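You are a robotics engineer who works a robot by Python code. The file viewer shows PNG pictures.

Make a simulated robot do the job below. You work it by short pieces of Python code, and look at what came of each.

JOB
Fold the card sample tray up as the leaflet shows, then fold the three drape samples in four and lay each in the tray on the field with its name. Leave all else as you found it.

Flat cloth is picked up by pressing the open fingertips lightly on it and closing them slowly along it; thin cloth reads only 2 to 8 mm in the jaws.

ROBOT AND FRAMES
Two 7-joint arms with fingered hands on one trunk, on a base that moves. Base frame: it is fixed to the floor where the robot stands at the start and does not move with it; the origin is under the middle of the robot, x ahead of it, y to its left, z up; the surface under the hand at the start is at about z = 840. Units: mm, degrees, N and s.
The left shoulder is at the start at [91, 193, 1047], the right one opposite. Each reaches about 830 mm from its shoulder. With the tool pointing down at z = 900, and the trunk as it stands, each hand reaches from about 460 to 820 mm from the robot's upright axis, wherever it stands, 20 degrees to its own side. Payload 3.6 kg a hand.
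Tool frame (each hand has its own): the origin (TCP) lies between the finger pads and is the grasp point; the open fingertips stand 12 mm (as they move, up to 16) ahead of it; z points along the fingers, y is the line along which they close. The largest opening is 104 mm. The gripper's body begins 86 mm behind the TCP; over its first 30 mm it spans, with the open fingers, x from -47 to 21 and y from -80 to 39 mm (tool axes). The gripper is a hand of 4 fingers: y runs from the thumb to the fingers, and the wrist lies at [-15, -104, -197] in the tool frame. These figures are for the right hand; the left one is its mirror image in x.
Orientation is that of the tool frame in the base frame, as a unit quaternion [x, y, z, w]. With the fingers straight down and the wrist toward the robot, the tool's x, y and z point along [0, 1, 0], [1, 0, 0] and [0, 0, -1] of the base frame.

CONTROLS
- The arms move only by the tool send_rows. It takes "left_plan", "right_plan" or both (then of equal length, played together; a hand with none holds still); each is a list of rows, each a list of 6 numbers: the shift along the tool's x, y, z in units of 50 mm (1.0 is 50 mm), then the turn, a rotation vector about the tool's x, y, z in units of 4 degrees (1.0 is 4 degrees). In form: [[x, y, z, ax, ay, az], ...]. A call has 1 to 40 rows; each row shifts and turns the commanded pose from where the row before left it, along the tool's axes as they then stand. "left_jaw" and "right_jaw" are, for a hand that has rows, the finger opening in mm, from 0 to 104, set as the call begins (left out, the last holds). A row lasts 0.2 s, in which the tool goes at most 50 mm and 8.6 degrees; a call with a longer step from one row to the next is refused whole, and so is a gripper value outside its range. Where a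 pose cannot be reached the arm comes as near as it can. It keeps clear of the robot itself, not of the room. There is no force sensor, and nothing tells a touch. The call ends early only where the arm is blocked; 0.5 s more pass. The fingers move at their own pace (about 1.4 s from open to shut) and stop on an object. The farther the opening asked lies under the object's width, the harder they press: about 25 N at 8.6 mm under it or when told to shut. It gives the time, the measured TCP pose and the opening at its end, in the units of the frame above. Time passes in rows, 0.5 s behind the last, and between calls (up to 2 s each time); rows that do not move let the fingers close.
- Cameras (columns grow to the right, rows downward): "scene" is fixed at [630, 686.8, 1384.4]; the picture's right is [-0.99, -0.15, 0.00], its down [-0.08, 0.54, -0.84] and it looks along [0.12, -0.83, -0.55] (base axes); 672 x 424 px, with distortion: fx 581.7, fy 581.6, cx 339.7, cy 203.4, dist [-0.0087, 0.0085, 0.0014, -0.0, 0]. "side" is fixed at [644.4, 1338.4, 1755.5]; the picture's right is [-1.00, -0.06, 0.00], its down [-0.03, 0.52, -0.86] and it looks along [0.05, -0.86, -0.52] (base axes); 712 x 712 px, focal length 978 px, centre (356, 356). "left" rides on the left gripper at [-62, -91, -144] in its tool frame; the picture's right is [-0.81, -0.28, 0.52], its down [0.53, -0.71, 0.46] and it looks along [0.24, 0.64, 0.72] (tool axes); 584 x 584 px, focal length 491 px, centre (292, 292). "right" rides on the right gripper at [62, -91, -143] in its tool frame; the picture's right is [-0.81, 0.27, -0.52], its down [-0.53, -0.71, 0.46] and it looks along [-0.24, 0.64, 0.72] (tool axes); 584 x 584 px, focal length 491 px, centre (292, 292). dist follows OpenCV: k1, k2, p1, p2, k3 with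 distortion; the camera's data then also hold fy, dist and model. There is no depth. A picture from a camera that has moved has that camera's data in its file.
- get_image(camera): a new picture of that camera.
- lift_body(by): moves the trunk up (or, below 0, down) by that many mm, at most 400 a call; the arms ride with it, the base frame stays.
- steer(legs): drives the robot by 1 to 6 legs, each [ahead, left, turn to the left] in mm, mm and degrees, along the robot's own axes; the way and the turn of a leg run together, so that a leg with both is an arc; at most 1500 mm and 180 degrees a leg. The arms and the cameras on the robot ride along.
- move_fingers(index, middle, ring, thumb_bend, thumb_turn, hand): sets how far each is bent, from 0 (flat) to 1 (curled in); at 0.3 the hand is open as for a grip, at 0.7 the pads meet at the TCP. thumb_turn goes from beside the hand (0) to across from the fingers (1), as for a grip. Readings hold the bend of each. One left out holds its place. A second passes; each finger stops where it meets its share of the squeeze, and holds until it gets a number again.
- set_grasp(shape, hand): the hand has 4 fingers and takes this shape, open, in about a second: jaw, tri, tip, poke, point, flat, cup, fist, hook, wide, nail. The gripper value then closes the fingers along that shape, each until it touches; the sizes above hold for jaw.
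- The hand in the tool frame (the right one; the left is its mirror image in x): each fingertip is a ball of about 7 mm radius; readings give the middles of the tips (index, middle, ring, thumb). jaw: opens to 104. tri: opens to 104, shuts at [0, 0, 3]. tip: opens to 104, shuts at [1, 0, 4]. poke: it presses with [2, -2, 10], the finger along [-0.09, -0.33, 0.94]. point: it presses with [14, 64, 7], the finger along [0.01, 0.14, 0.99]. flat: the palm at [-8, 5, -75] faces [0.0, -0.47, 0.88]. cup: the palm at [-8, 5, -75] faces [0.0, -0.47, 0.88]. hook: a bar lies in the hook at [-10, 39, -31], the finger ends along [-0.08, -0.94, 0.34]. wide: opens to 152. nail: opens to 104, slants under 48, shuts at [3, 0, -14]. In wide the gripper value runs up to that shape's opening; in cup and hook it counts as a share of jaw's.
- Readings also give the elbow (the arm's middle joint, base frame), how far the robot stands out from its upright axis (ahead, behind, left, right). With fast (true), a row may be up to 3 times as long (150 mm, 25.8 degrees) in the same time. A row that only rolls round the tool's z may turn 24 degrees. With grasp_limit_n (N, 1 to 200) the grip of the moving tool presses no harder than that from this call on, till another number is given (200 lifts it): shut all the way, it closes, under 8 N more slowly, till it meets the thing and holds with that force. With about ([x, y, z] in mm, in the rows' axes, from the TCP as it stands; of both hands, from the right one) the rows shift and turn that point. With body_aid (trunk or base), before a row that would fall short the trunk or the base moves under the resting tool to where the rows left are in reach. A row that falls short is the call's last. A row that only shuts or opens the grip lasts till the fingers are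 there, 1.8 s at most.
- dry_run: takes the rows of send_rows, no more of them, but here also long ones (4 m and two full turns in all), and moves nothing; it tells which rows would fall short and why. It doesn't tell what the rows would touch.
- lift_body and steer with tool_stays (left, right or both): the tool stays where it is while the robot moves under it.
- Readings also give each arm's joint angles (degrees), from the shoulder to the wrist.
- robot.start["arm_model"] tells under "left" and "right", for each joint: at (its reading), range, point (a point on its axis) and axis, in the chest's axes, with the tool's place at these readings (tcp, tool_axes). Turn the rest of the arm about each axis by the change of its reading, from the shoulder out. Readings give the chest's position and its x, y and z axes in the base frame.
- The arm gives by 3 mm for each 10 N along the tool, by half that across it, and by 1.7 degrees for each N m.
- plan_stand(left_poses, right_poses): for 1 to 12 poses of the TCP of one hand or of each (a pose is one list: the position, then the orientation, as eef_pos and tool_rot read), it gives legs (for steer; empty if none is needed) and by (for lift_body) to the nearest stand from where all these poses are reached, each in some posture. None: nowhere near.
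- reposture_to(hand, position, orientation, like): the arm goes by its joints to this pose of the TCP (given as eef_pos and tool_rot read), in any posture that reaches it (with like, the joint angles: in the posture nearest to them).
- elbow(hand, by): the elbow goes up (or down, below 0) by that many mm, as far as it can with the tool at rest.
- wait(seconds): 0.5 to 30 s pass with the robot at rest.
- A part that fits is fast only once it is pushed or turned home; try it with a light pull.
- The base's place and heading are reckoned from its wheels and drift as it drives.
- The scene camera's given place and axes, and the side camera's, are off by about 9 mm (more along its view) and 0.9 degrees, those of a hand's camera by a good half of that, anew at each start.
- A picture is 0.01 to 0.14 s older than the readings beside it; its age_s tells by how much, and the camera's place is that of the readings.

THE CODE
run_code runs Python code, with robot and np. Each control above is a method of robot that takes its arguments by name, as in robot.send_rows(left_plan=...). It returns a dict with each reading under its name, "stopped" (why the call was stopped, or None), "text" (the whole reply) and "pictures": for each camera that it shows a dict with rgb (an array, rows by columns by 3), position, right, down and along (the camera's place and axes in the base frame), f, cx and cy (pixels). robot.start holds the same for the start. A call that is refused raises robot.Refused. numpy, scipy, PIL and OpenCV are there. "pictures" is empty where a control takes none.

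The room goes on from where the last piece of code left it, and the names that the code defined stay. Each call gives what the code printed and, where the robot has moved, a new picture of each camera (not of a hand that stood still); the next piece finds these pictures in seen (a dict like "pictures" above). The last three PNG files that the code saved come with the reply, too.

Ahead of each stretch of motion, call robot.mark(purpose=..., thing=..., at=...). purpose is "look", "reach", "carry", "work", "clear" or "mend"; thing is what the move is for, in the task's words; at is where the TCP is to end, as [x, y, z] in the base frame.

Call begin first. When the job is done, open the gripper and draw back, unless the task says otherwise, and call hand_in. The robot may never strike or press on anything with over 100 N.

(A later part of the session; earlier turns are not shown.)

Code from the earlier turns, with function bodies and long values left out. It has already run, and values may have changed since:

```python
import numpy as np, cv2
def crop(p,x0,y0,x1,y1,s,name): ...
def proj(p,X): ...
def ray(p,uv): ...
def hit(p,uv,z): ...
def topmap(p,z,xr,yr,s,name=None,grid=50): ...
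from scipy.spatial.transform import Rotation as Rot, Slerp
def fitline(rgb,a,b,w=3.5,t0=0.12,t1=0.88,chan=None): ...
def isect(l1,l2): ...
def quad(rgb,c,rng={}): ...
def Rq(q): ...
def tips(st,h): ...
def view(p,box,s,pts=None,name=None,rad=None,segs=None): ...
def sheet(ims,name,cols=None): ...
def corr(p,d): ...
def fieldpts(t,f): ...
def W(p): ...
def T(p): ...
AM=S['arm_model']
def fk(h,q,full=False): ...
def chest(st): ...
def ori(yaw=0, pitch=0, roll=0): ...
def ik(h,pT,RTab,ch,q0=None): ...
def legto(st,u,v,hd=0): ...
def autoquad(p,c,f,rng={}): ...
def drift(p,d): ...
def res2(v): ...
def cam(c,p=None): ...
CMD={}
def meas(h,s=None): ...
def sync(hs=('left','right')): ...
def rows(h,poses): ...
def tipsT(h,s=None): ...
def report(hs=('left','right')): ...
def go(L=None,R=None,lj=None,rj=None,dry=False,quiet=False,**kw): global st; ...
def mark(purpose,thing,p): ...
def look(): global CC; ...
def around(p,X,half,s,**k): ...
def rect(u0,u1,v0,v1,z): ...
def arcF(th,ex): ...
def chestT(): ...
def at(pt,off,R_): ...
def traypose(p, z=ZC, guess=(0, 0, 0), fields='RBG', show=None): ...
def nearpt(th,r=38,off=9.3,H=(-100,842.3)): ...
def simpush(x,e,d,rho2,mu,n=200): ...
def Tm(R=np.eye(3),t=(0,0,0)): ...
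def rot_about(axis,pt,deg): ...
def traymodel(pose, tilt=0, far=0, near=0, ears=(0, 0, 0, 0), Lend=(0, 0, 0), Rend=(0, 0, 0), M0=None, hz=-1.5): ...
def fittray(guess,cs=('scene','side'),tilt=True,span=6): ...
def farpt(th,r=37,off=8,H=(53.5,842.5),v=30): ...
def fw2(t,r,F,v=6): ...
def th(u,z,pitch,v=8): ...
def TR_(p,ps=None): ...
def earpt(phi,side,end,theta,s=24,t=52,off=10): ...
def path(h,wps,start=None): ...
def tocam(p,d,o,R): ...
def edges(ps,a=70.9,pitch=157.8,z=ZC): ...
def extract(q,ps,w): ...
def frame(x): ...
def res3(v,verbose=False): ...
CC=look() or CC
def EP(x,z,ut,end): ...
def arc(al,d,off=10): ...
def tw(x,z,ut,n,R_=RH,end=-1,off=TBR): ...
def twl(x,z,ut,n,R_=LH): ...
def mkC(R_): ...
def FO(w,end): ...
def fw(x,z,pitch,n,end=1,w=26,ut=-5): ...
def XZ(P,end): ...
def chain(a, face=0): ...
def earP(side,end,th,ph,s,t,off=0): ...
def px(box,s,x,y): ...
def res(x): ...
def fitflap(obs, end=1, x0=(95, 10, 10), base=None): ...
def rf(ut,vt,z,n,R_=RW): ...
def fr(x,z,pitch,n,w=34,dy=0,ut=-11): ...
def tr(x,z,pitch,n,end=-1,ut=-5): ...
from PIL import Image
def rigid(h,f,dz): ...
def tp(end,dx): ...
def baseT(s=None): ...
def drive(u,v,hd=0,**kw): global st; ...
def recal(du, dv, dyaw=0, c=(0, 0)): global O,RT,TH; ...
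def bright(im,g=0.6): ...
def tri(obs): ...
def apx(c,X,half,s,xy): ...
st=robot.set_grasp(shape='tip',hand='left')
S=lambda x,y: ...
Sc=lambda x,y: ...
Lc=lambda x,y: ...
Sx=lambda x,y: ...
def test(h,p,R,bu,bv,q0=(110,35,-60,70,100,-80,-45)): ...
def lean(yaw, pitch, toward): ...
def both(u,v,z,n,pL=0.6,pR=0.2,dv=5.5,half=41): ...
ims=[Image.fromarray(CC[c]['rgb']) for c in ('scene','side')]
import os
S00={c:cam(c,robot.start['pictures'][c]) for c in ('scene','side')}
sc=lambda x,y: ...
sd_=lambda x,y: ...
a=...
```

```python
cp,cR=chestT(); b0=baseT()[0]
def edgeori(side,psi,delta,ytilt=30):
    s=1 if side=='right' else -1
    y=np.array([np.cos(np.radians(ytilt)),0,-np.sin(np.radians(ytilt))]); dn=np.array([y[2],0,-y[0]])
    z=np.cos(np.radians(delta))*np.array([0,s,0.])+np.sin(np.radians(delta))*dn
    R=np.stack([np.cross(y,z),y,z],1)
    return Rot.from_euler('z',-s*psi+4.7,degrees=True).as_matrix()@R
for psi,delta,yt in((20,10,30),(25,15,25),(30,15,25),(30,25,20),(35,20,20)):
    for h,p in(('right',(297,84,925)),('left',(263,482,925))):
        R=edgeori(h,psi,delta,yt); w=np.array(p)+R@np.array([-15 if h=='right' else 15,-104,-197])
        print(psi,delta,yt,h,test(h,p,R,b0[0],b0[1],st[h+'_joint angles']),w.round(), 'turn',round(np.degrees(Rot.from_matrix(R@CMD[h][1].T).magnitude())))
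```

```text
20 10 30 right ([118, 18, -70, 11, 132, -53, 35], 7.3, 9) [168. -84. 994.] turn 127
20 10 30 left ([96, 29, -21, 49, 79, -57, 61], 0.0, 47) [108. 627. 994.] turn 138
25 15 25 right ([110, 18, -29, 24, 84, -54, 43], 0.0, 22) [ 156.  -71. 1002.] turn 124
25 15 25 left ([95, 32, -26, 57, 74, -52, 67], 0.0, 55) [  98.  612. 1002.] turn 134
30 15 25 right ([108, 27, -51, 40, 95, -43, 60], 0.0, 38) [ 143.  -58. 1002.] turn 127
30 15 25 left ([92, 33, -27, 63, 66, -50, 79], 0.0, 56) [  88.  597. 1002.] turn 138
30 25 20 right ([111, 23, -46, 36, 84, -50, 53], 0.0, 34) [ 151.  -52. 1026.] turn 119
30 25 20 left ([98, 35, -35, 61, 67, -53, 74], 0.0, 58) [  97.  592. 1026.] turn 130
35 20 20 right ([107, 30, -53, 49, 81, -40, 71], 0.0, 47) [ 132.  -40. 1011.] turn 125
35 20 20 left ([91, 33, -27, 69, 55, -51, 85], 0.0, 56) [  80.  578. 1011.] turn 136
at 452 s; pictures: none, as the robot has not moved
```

```python
BLc=np.array([213,490,840.]); BRc=np.array([248,68,840.]); ev=(BLc-BRc)/np.linalg.norm(BLc-BRc); eu=np.cross(ev,[0,0,1.]); eup=0.5*eu+0.866*np.array([0,0,1.])
def dboard(X):
    d=X-BRc; a=np.clip(d@ev,0,423); b=np.clip(d@eup,0,300); return np.linalg.norm(d-a[...,None]*ev-b[...,None]*eup,axis=-1)
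RbR=edgeori('right',30,25,20); RbL=edgeori('left',30,25,20)
gR=BRc+eup*98+ev*10; gL=BLc+eup*98-ev*10
preR=gR-RbR[:,2]*38; preL=gL-RbL[:,2]*38
print(gR,gL,preR,preL)
def mid(h,R,f): return Slerp([0,1],Rot.from_matrix([CMD[h][1],R]))(f).as_matrix()
Lw=[((40,390,985),mid('left',RbL,0.47),8),((165,520,965),mid('left',RbL,0.84),6),(preL,RbL,4)]
Rw=[((140,5,970),mid('right',RbR,0.47),8),((240,20,955),mid('right',RbR,0.84),6),(preR,RbR,4)]
for h,w in(('left',Lw),('right',Rw)):
    s=1 if h=='right' else -1
    P_=np.array([[0,32,4],[0,-32,3],[0,50,-40],[-30*s,40,-50],[0,-60,-40],[62*s,-91,-143],[-47*s,0,-100]])
    print(h,[int(dboard(p+P_@R.T).min()) for p,R in path(h,w)],[int((p+P_@R.T)[:,2].min()) for p,R in path(h,w)])
r=go(Lw,Rw,dry=True)
```

```text
[296.00578854  82.01585768 924.868     ] [262.65888043 484.08429259 924.868     ] [286.25354116  48.5321937  939.95898795] [247.56883302 515.52554815 939.95898795]
left [323, 309, 294, 277, 258, 239, 220, 202, 183, 163, 140, 117, 98, 82, 63, 45, 35, 36] [975, 974, 973, 973, 973, 973, 974, 974, 975, 974, 973, 971, 965, 958, 950, 939, 929, 920]
right [219, 210, 200, 190, 178, 167, 155, 144, 131, 116, 101, 87, 74, 65, 55, 45, 38, 36] [952, 953, 954, 955, 957, 959, 961, 962, 962, 962, 961, 958, 953, 948, 941, 934, 926, 920]
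left rows 18 max step [37.5  8. ]
right rows 18 max step [18.5  7.3]
every row is in reach
left fingertips at the last pose, as now bent (base frame): [[1053.0, 249.0, 929.0], [1019.0, 291.0, 951.0], [1009.0, 304.0, 942.0], [1009.0, 238.0, 946.0]]
right fingertips at the last pose, as now bent (base frame): [[931.0, -212.0, 930.0], [880.0, -233.0, 953.0], [865.0, -239.0, 943.0], [897.0, -181.0, 947.0]]
at 452 s; pictures: scene, side
```

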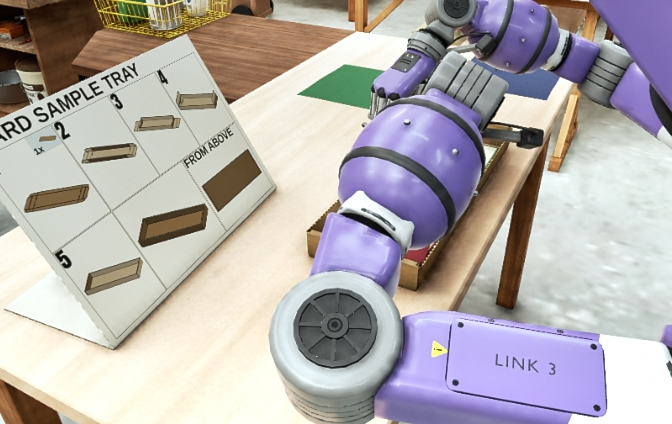

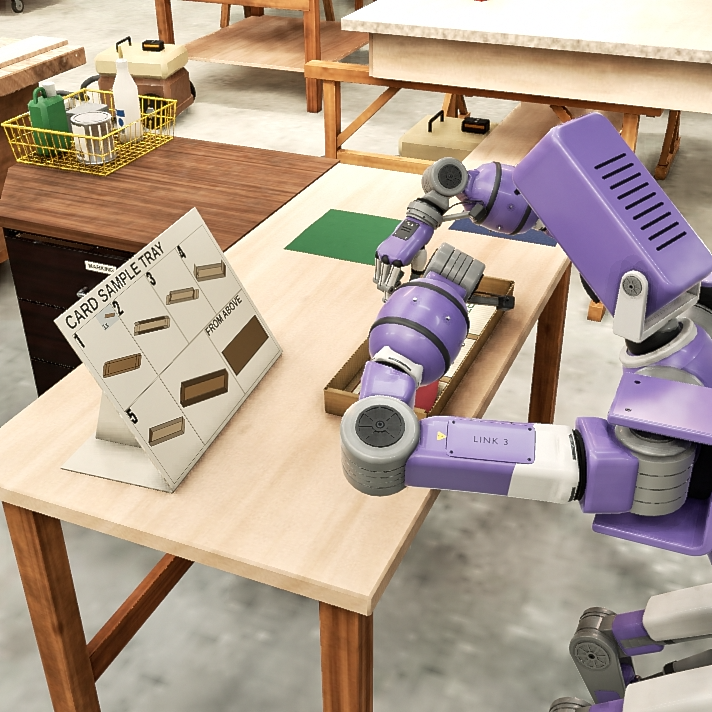

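```python
mark('mend','leaflet',gR)
go(Lw,Rw,lj=48,rj=48)
look()
sg=[[BRc,BRc+eup*297],[BLc,BLc+eup*297],[BRc,BLc]]
sheet([view(CC[c],(0,0,584,584),1.5,pts=[gR,gL],segs=[[BRc+eup*a,BRc+eup*(a+20)] for a in range(0,180,20)] if c=='right' else [[BLc+eup*a,BLc+eup*(a+20)] for a in range(0,180,20)]) for c in('left','right')],'e.png')
print(T(st['right_elbow']),T(st['left_elbow']))
```

```text
t 456.5 stopped None
left pos [247.  511.  939.4] err [-0.6 -4.5 -0.6] rot err [ 0.2 -0.5 -0.4] open 46.9 q [107.5, 46.6, -57.0, 63.9, 84.7, -44.3, 75.0]
   tips [[273.2, 523.9, 927.7], [220.6, 548.9, 951.9], [207.6, 557.9, 942.0], [222.8, 491.5, 948.7]] tool [[-0.4, 31.2, 4.3], [8.9, -4.6, -46.8], [25.3, -6.6, -55.5], [0.3, -32.3, 2.9]]
right pos [286.5  52.  939.4] err [ 0.3  3.5 -0.6] rot err [ 0.4 -0.1  0.3] open 46.3 q [122.1, 32.5, -81.7, 38.6, 119.0, -42.1, 49.4]
   tips [[313.9, 43.6, 927.0], [267.9, 10.6, 952.7], [254.6, -1.0, 942.8], [259.9, 67.6, 949.0]] tool [[-0.1, 30.9, 4.3], [-7.4, -4.1, -46.6], [-24.8, -7.4, -56.3], [-0.2, -32.2, 3.3]]
>> left joints allow a turn about the tool's z of: [70.0, -50.0]
>> right joints allow a turn about the tool's z of: [20.0, -40.0]
[-148.2184342   -87.61672173 1033.8       ] [-201.91069172  653.11412783  992.6       ]
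at 456 s; pictures: scene, right, left, side, e.png
```

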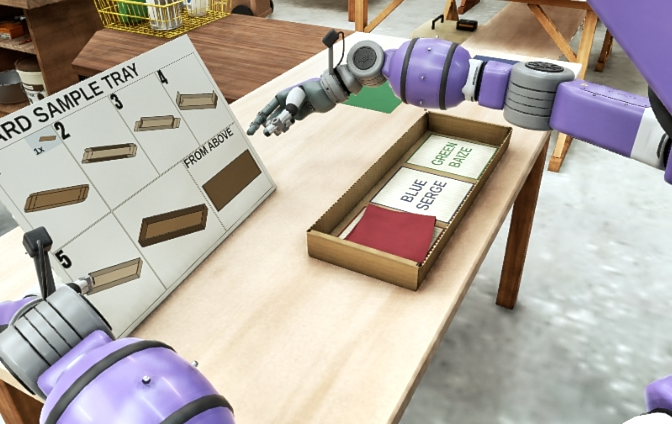

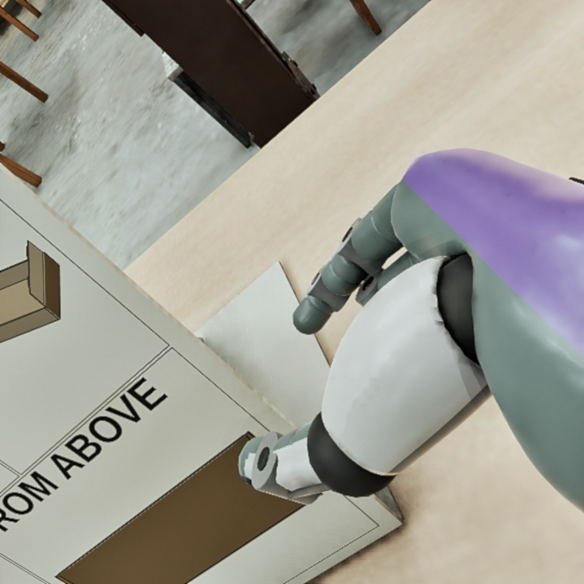

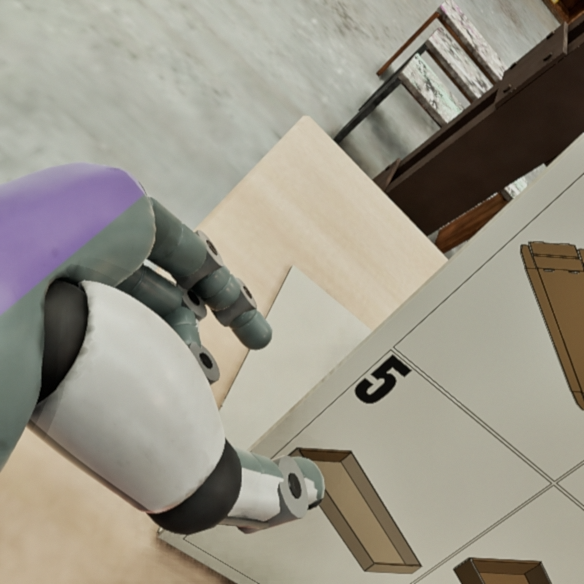

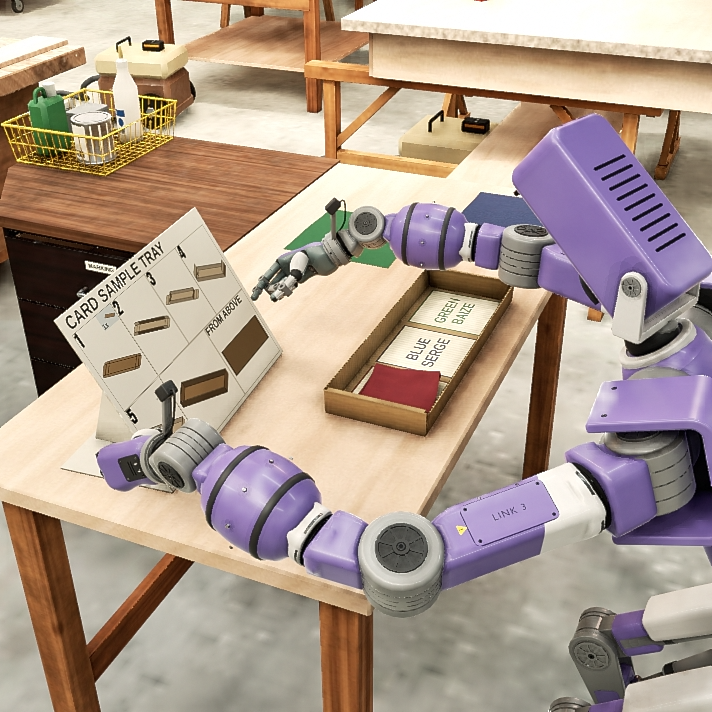

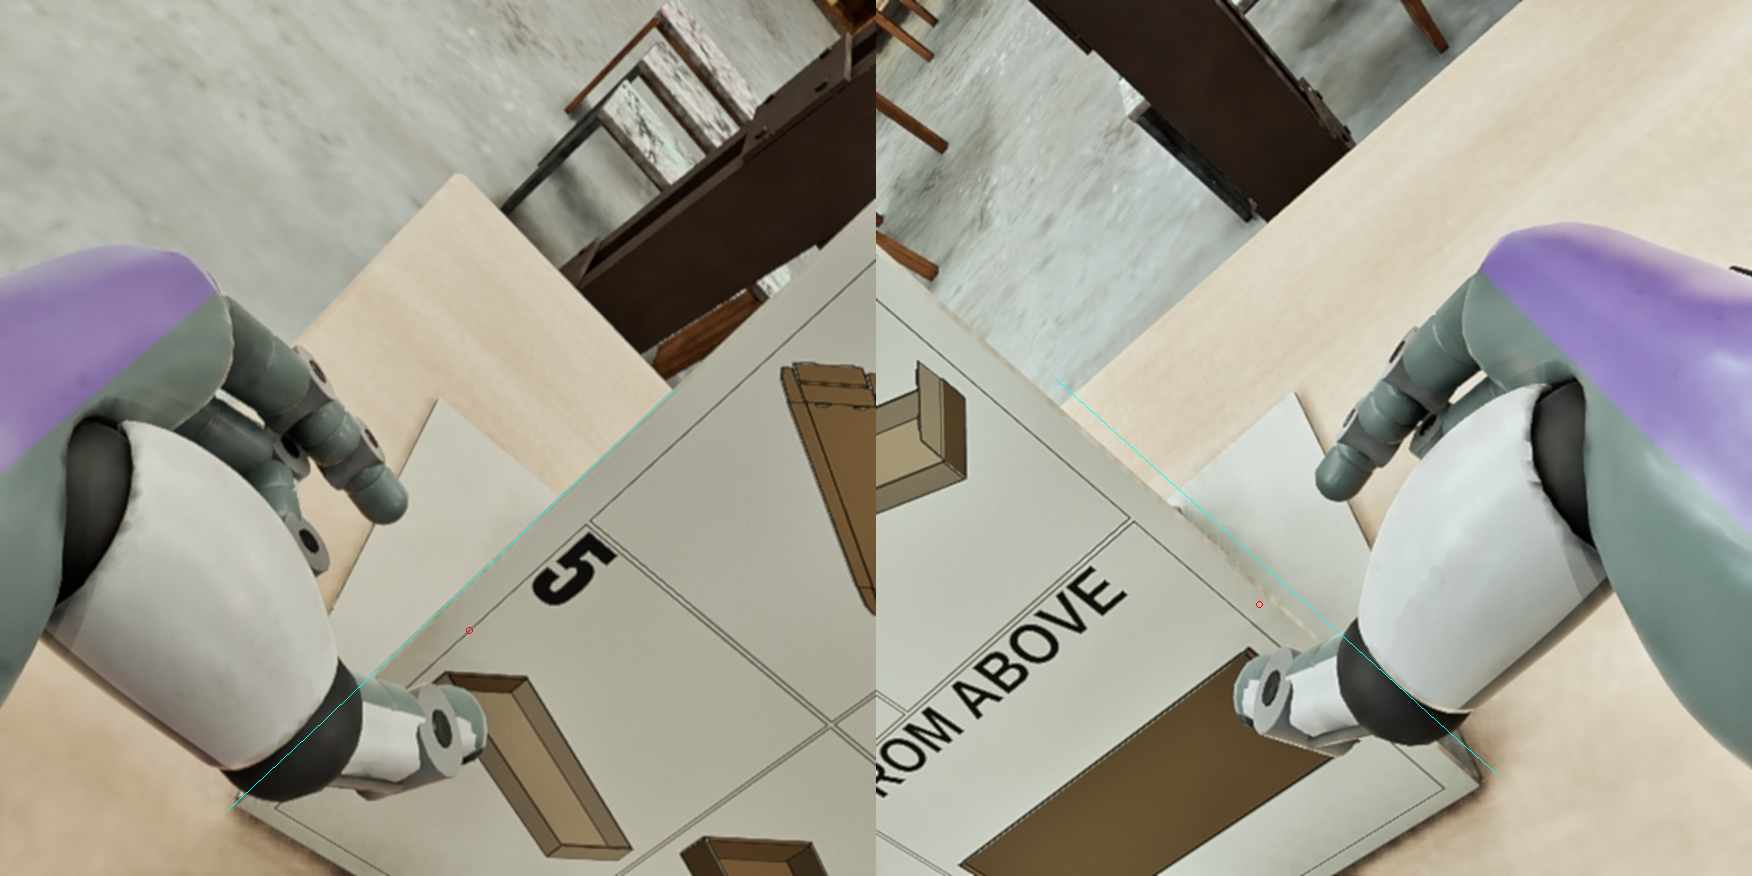

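```python
gR2=gR+[2,7,0]; gL2=gL+[2,0,0]
go([(gL2,None,4)],[(gR2,None,4)],quiet=True)
go([(None,None,1)],[(None,None,1)],lj=0,rj=0,grasp_limit_n=10)
look()
sheet([view(CC[c],(100,150,500,550),2) for c in('left','right')],'e.png')
```

```text
t 461.4 stopped None
left pos [265.6 479.3 923.5] err [ 1.  -4.8 -1.4] rot err [ 0.1 -0.4 -0.5] open 6.1 q [107.5, 41.3, -57.9, 60.3, 81.6, -42.4, 76.5]
   tips [[268.9, 477.4, 923.3], [236.3, 526.8, 939.2], [224.0, 534.8, 928.8], [255.9, 470.8, 927.3]] tool [[-1.8, 1.6, 3.0], [9.3, -3.0, -57.2], [25.6, -4.8, -64.5], [0.0, -13.4, 1.7]]
right pos [298.5  92.3 925.7] err [0.5 3.3 0.8] rot err [0.5 0.1 0.7] open 3.9 q [120.9, 26.8, -81.4, 35.3, 117.2, -39.8, 50.9]
   tips [[302.7, 94.9, 926.4], [278.4, 38.9, 942.6], [266.7, 29.2, 931.7], [288.6, 100.0, 930.4]] tool [[3.2, 2.3, 3.1], [-8.0, -2.3, -58.9], [-25.0, -4.7, -66.2], [1.4, -13.1, 2.6]]
>> left joints allow a turn about the tool's z of: [30.0, -40.0]
>> right joints allow a turn about the tool's z of: [10.0, -40.0]
at 461 s; pictures: scene, right, left, side, e.png
```

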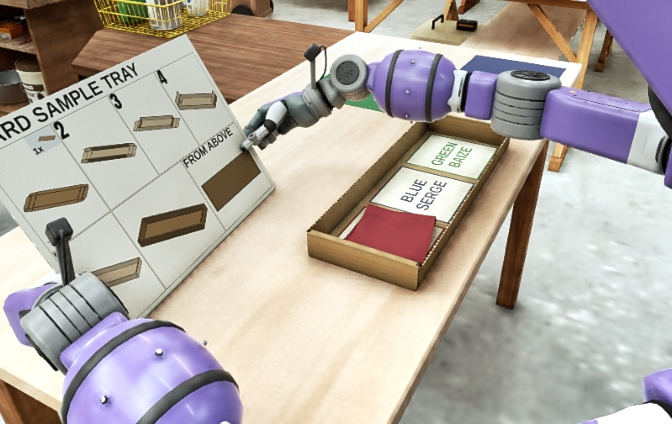

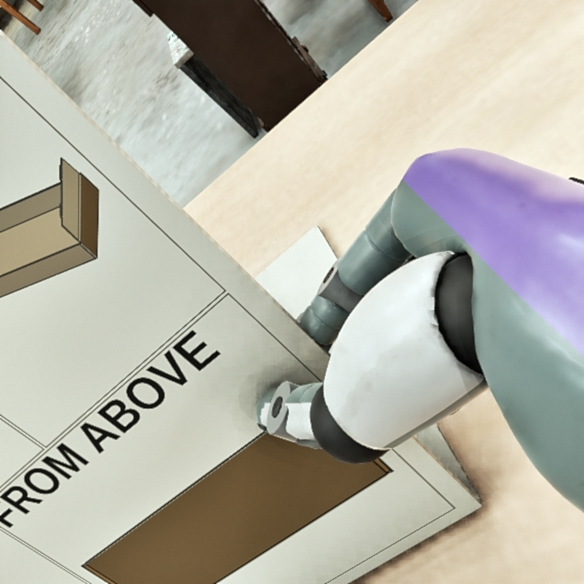

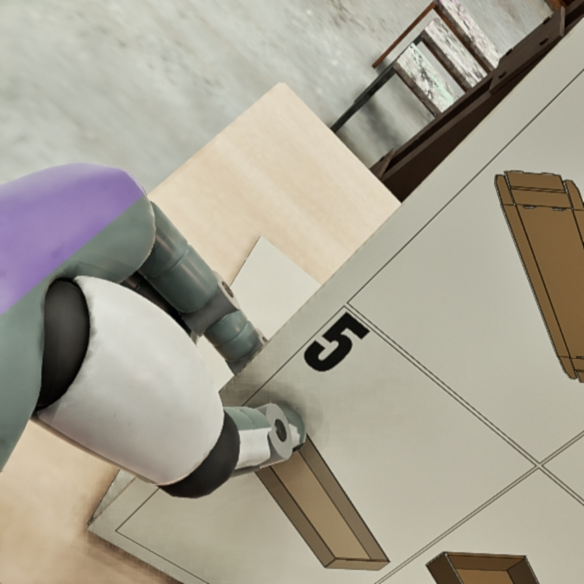

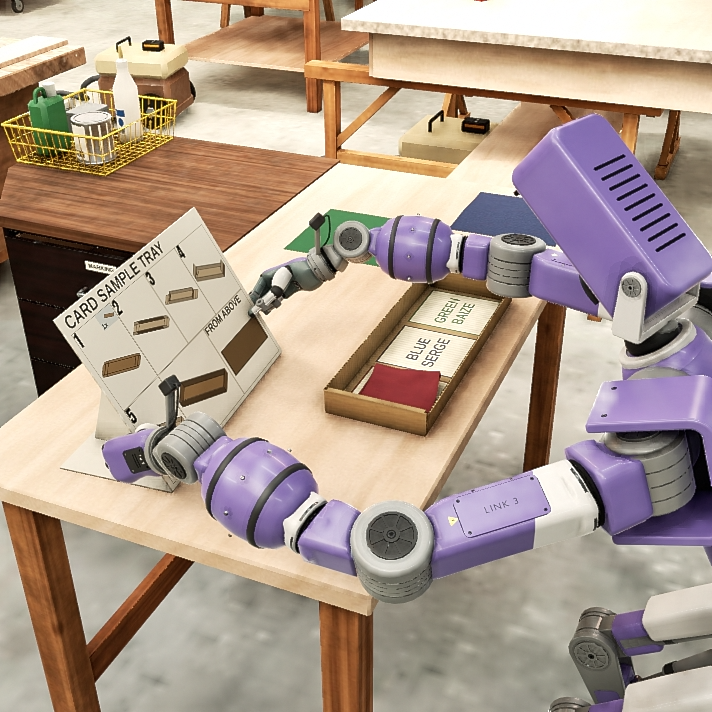

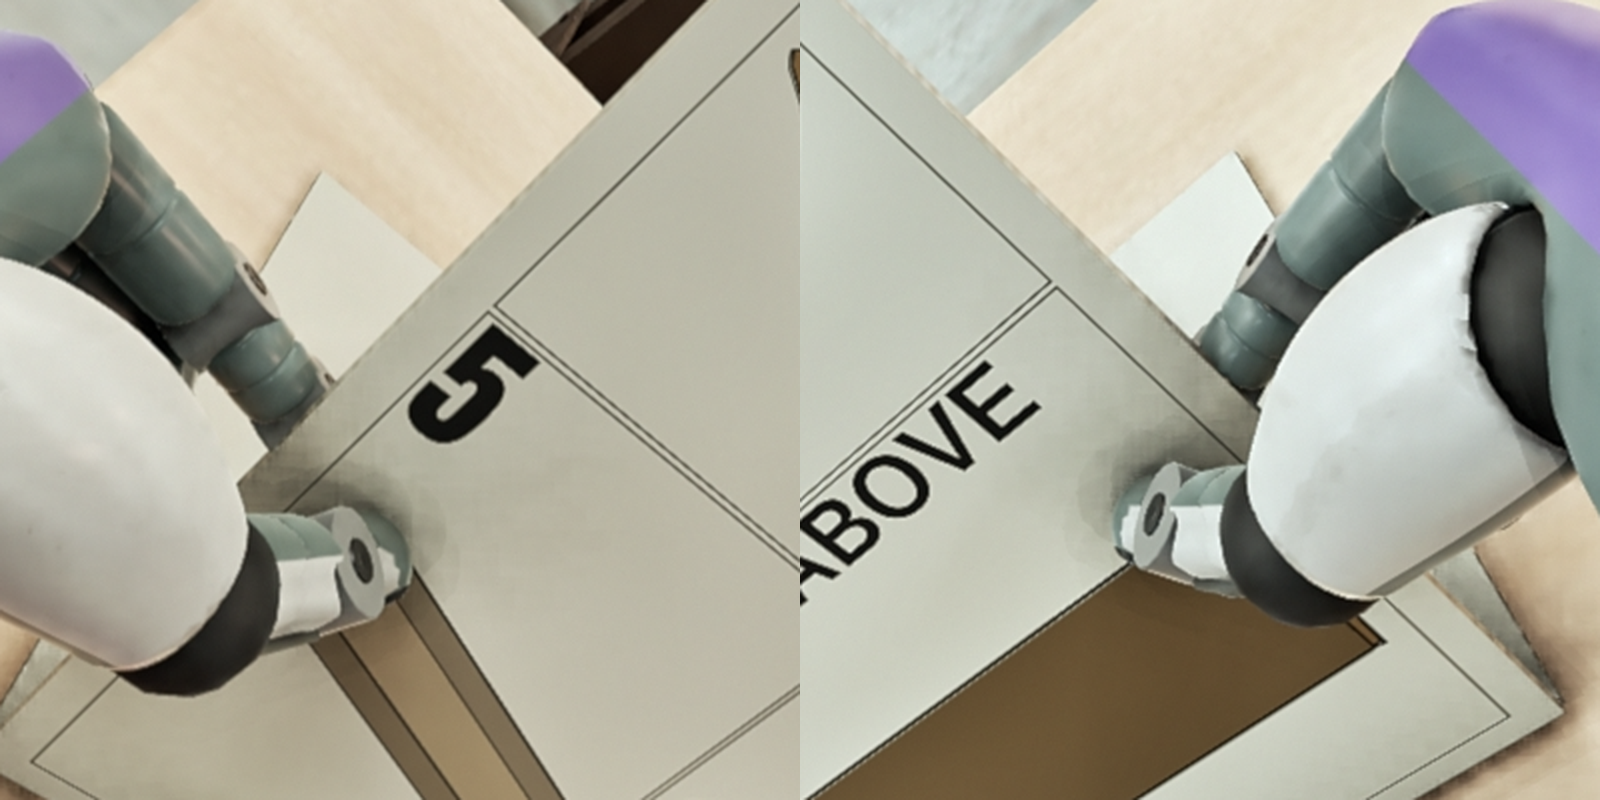

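```python
Rz=Rot.from_euler('z',-4.8,degrees=True).as_matrix()
mv=lambda p:BLc+[-24.5,8,0]+Rz@(p-BLc)
mark('mend','leaflet',mv(gR2))
go([(mv(gL2),Rz@RbL,8)],[(mv(gR2),Rz@RbR,8)])
look()
def blend(a,b,box,s):
    A=np.array(view(a,box,s)).astype(float);B=np.array(view(b,box,s)).astype(float); return Image.fromarray(((A+B)/2).astype(np.uint8))
sheet([blend(S00['scene'],CC['scene'],(0,0,420,424),2.2),blend(S00['side'],CC['side'],(0,150,400,550),2.3)],'e.png')
```

```text
t 463.2 stopped None
left pos [240.4 483.  923.3] err [ 0.9 -4.7 -1.6] rot err [-0.3 -0.3 -0.2] open 6.1 q [104.7, 44.8, -55.3, 64.3, 87.5, -44.6, 70.0]
   tips [[244.8, 481.8, 922.6], [215.5, 534.8, 939.3], [202.8, 543.6, 928.9], [230.0, 475.4, 927.2]] tool [[-1.7, 3.2, 2.8], [8.9, -1.9, -58.9], [25.7, -4.6, -66.6], [0.0, -13.4, 1.7]]
right pos [239.1  96.  925.5] err [-0.6  4.7  0.6] rot err [0.4 0.  0.7] open 4.6 q [128.8, 43.8, -100.4, 72.2, 96.7, -24.3, 90.6]
   tips [[242.9, 97.6, 924.5], [214.6, 44.5, 942.5], [202.2, 35.8, 931.7], [229.6, 103.1, 929.4]] tool [[1.3, 2.7, 3.0], [-8.0, -2.3, -58.9], [-25.0, -4.7, -66.2], [0.3, -12.4, 1.6]]
>> left joints allow a turn about the tool's z of: [70.0, -50.0]
>> right joints allow a turn about the tool's z of: [60.0, -20.0]
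at 463 s; pictures: scene, right, left, side, e.png
```

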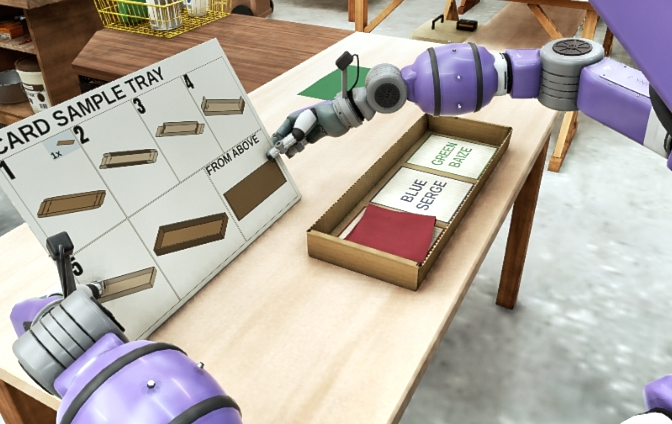

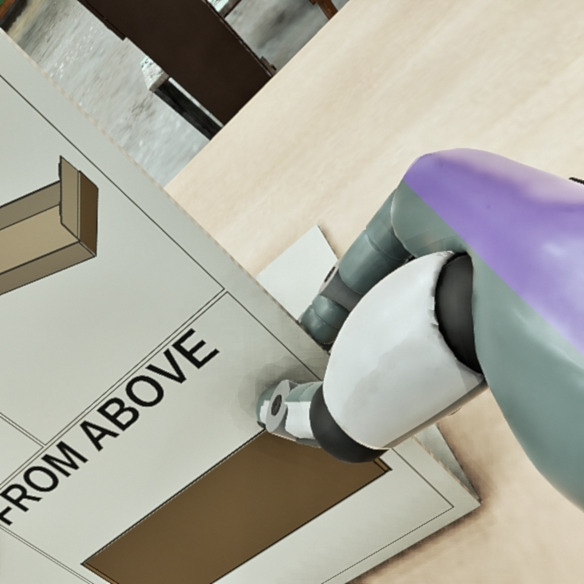

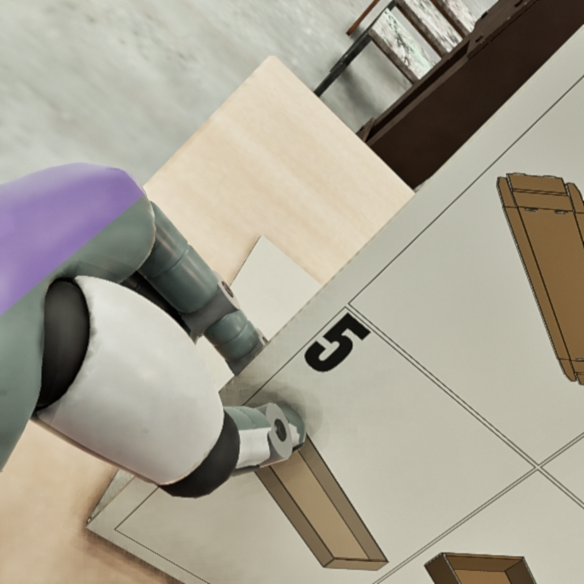

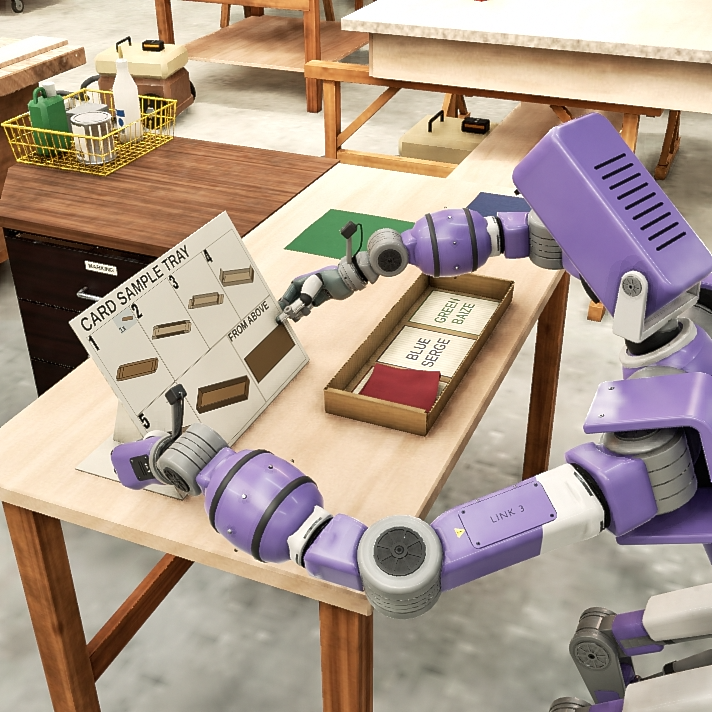

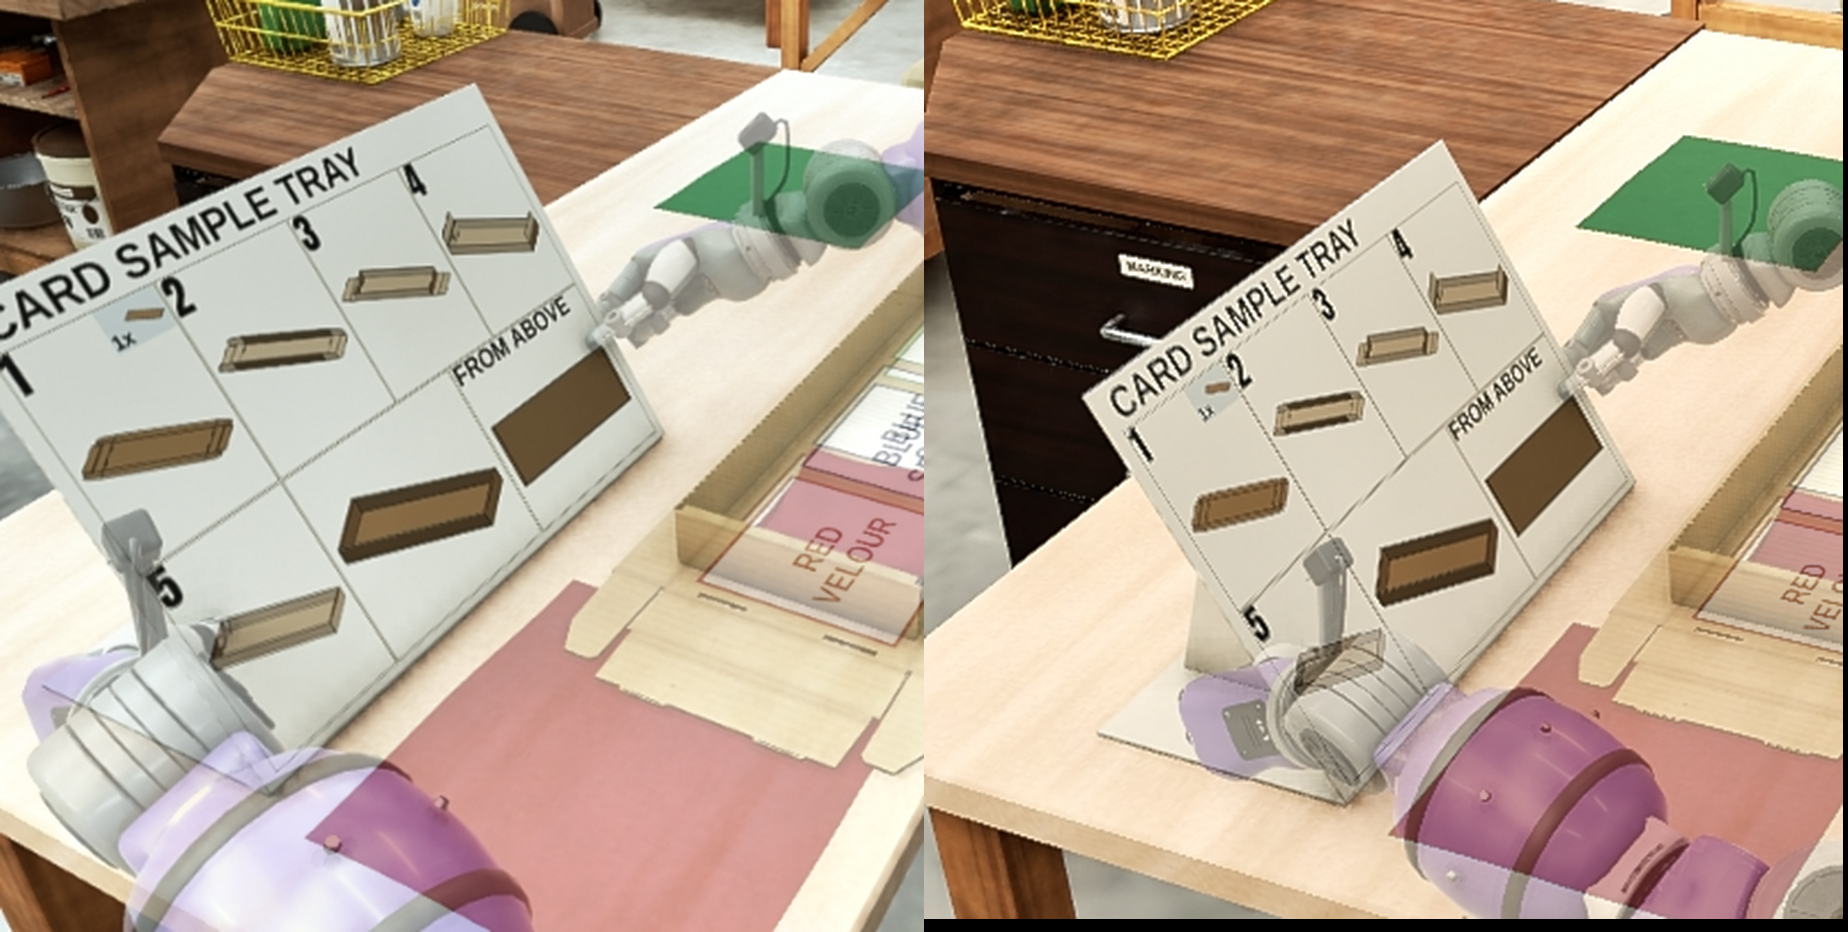

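```python
sheet([view(S00['scene'],(300,0,672,424),2.2),view(S00['side'],(290,0,712,424),2.2)],'e.png')
sheet([topmap(S00[c],0,(-1300,600),(-2200,600),0.33,grid=200) for c in('scene','side')],'g.png')
sheet([topmap(S00[c],840,(-250,600),(-1150,-250),1.0) for c in('scene','side')],'h.png')
```

```text
at 463 s; pictures: e.png, g.png, h.png
```

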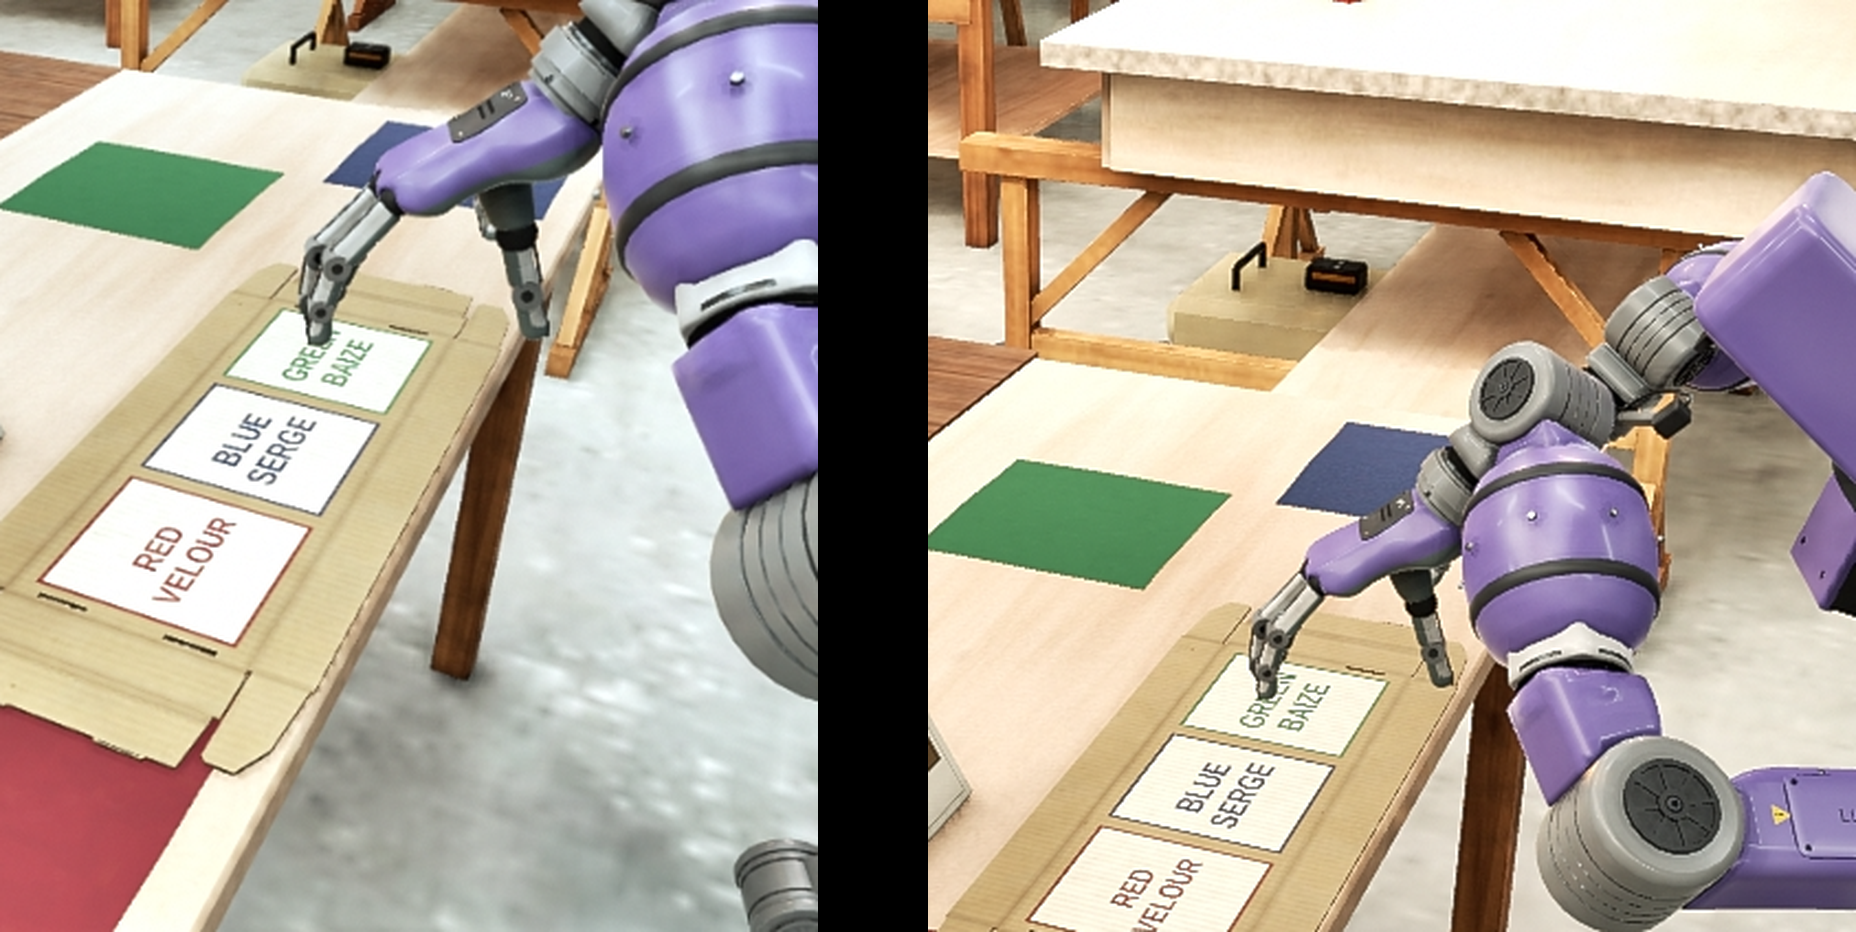

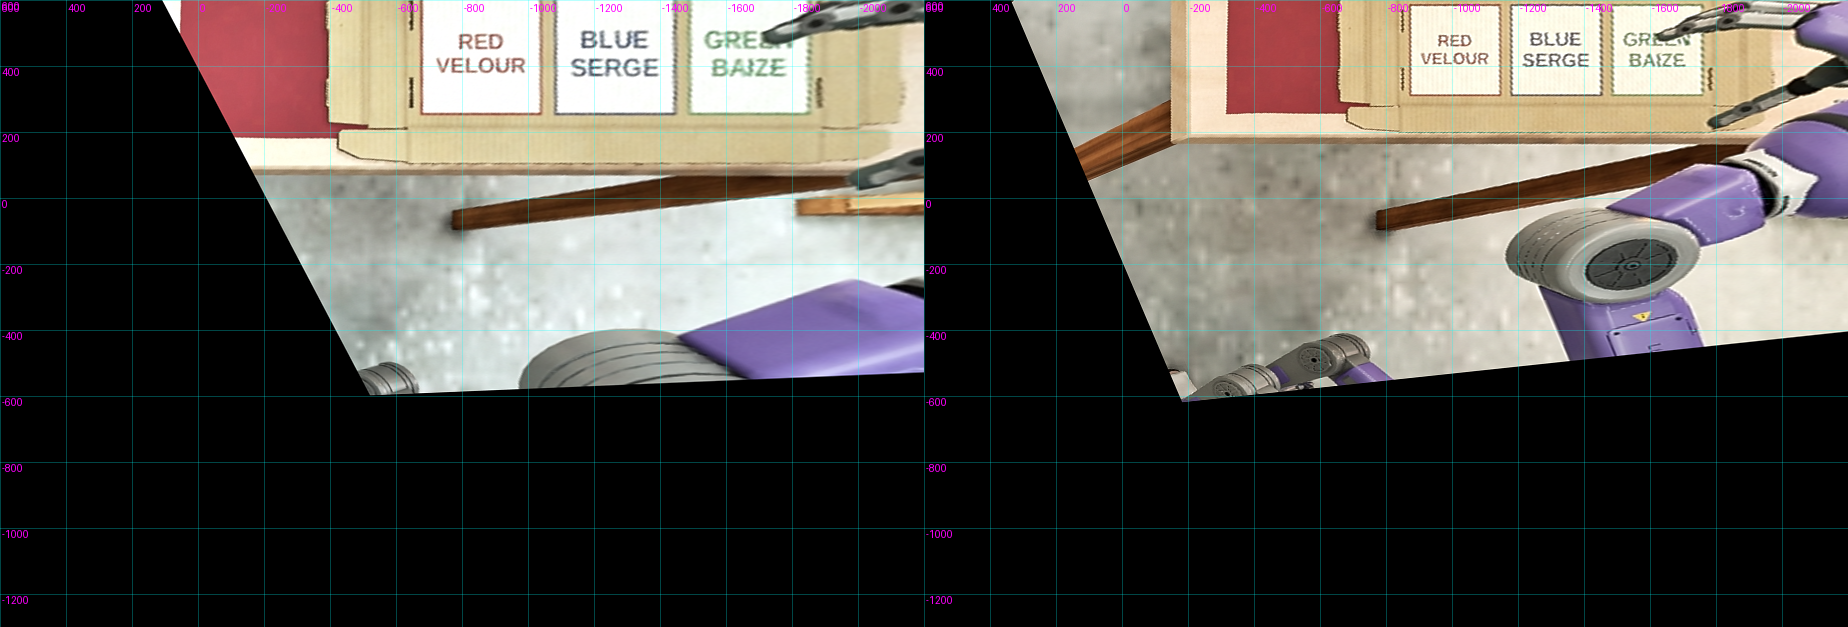

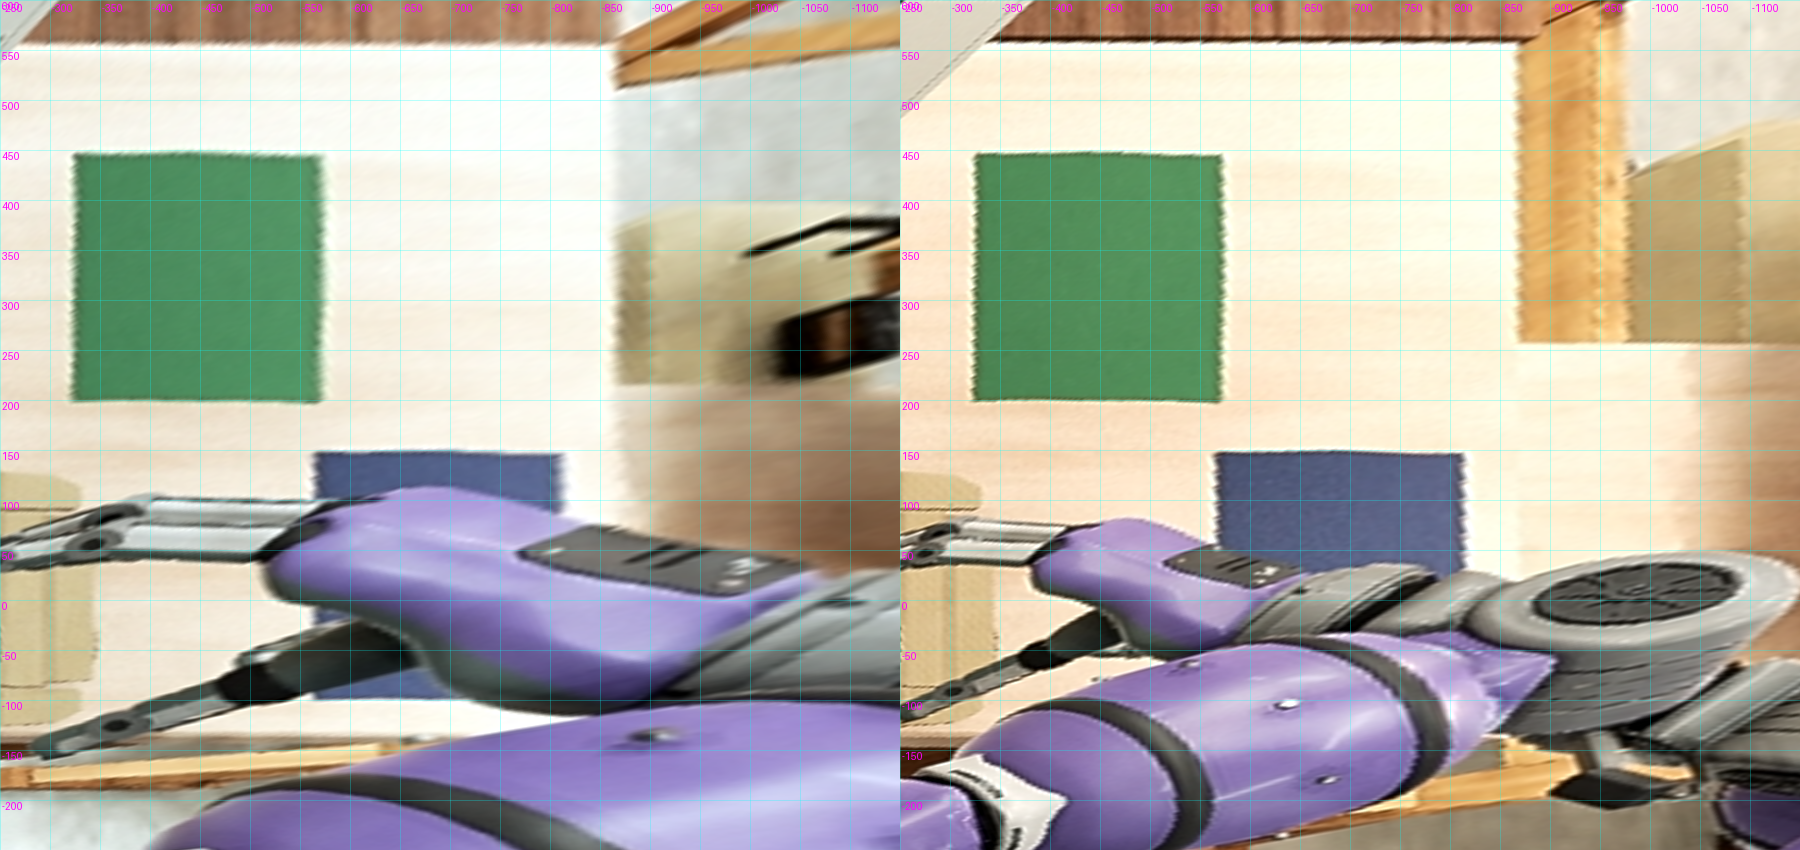

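```python
BLc=np.array([188.5,498,840.]); BRc=np.array([188,78,840.]); ev=(BLc-BRc)/np.linalg.norm(BLc-BRc); eu=np.cross(ev,[0,0,1.]); eup=0.5*eu+0.866*np.array([0,0,1.])
RL0=ori(0,0.6,-10); RR0=ori(0,0.6,10)
pL,RLc=CMD['left']; pR_,RRc=CMD['right']
Lw=[(None,None,2),(pL-RLc[:,2]*36,None,3),((140,512,962),mid('left',RL0,0.28),4),((91,325,965),RL0,9)]
Rw=[(None,None,2),(pR_-RRc[:,2]*36,None,3),((148,60,962),mid('right',RR0,0.28),4),((91,175,965),RR0,9)]
for h,w in(('left',Lw),('right',Rw)):
    s=1 if h=='right' else -1
    P_=np.array([[0,33,4],[0,-33,3],[0,55,-40],[-30*s,40,-50],[0,-60,-40],[62*s,-91,-143],[-47*s,0,-100]])
    print(h,[int(dboard(p+P_@R.T).min()) for p,R in path(h,w)])
r=go(Lw,Rw,dry=True)
# reach of fold 2 and of the laying, from the planned stands
for bu,bv,pts_ in((-583,-684,[(-10,-684,850),(-10,-684,990)]),(-545,-110,[(7,-230,960),(7,-10,866),(7,60,905)]),(-450,-444,[(123,-444,850),(123,-444,990),(7,-340,960),(7,-167,866),(7,-100,905)])):
    for u,v,z in pts_:
        print(bu,bv,(u,v,z),'R near',test('right',(u-41,v,z),lean(90,0.6,-14),bu,bv),'L far',test('left',(u+41,v,z),lean(-90,0.2,6),bu,bv))
print('green grasp',test('right',(325,-519,850),RR0,-450,-444),test('left',(325,-369,850),RL0,-450,-444))
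```

```text
left [25, 25, 28, 31, 33, 28, 38, 60, 75, 81, 86, 92, 98, 102, 106, 109, 113, 116]
right [25, 25, 27, 32, 33, 29, 37, 56, 70, 77, 82, 88, 94, 99, 104, 108, 112, 115]
left rows 18 max step [28.3  5.5]
right rows 18 max step [25.5  5.5]
every row is in reach
left fingertips at the last pose, as now bent (base frame): [[821.0, 117.0, 960.0], [824.0, 139.0, 1019.0], [828.0, 157.0, 1023.0], [807.0, 125.0, 961.0]]
right fingertips at the last pose, as now bent (base frame): [[774.0, -14.0, 963.0], [763.0, -32.0, 1022.0], [754.0, -48.0, 1026.0], [758.0, -10.0, 964.0]]
-583 -684 (-10, -684, 850) R near ([108, 34, -68, 103, 83, -66, -30], 0.0, 41) L far ([116, 13, -67, 51, 103, -83, -54], 0.0, 32)
-583 -684 (-10, -684, 990) R near ([125, 31, -64, 97, 96, -77, -27], 0.0, 38) L far ([131, 9, -66, 40, 109, -94, -51], 0.0, 21)
-545 -110 (7, -230, 960) R near ([118, 51, -60, 107, 103, -77, -38], 0.0, 37) L far ([129, -5, -67, 37, 105, -85, -45], 0.0, 18)
-545 -110 (7, -10, 866) R near ([113, 19, -73, 100, 77, -66, -17], 0.0, 42) L far ([116, 30, -68, 64, 109, -86, -55], 0.0, 29)
-545 -110 (7, 60, 905) R near ([120, 7, -74, 89, 79, -67, -14], 0.0, 30) L far ([121, 36, -70, 60, 114, -92, -61], 0.0, 23)
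-450 -444 (123, -444, 850) R near ([108, 34, -68, 103, 83, -66, -30], 0.0, 41) L far ([116, 13, -67, 51, 103, -83, -54], 0.0, 32)
-450 -444 (123, -444, 990) R near ([125, 31, -64, 97, 96, -77, -27], 0.0, 38) L far ([131, 9, -66, 40, 109, -94, -51], 0.0, 21)
-450 -444 (7, -340, 960) R near ([126, 20, -70, 116, 83, -73, 3], 0.0, 28) L far ([122, 43, -65, 92, 116, -87, -35], 0.0, 28)
-450 -444 (7, -167, 866) R near ([121, -10, -83, 89, 67, -63, 6], 0.0, 13) L far ([112, 62, -68, 85, 119, -90, -64], 0.0, 25)
-450 -444 (7, -100, 905) R near ([129, -23, -83, 69, 77, -60, 1], 0.0, 0) L far ([121, 64, -73, 74, 122, -99, -73], 0.0, 16)
green grasp ([117, 10, -64, 38, 57, -61, 29], 0.0, 33) ([117, 9, -64, 37, 57, -61, 29], 0.0, 32)
at 463 s; pictures: scene, side
```

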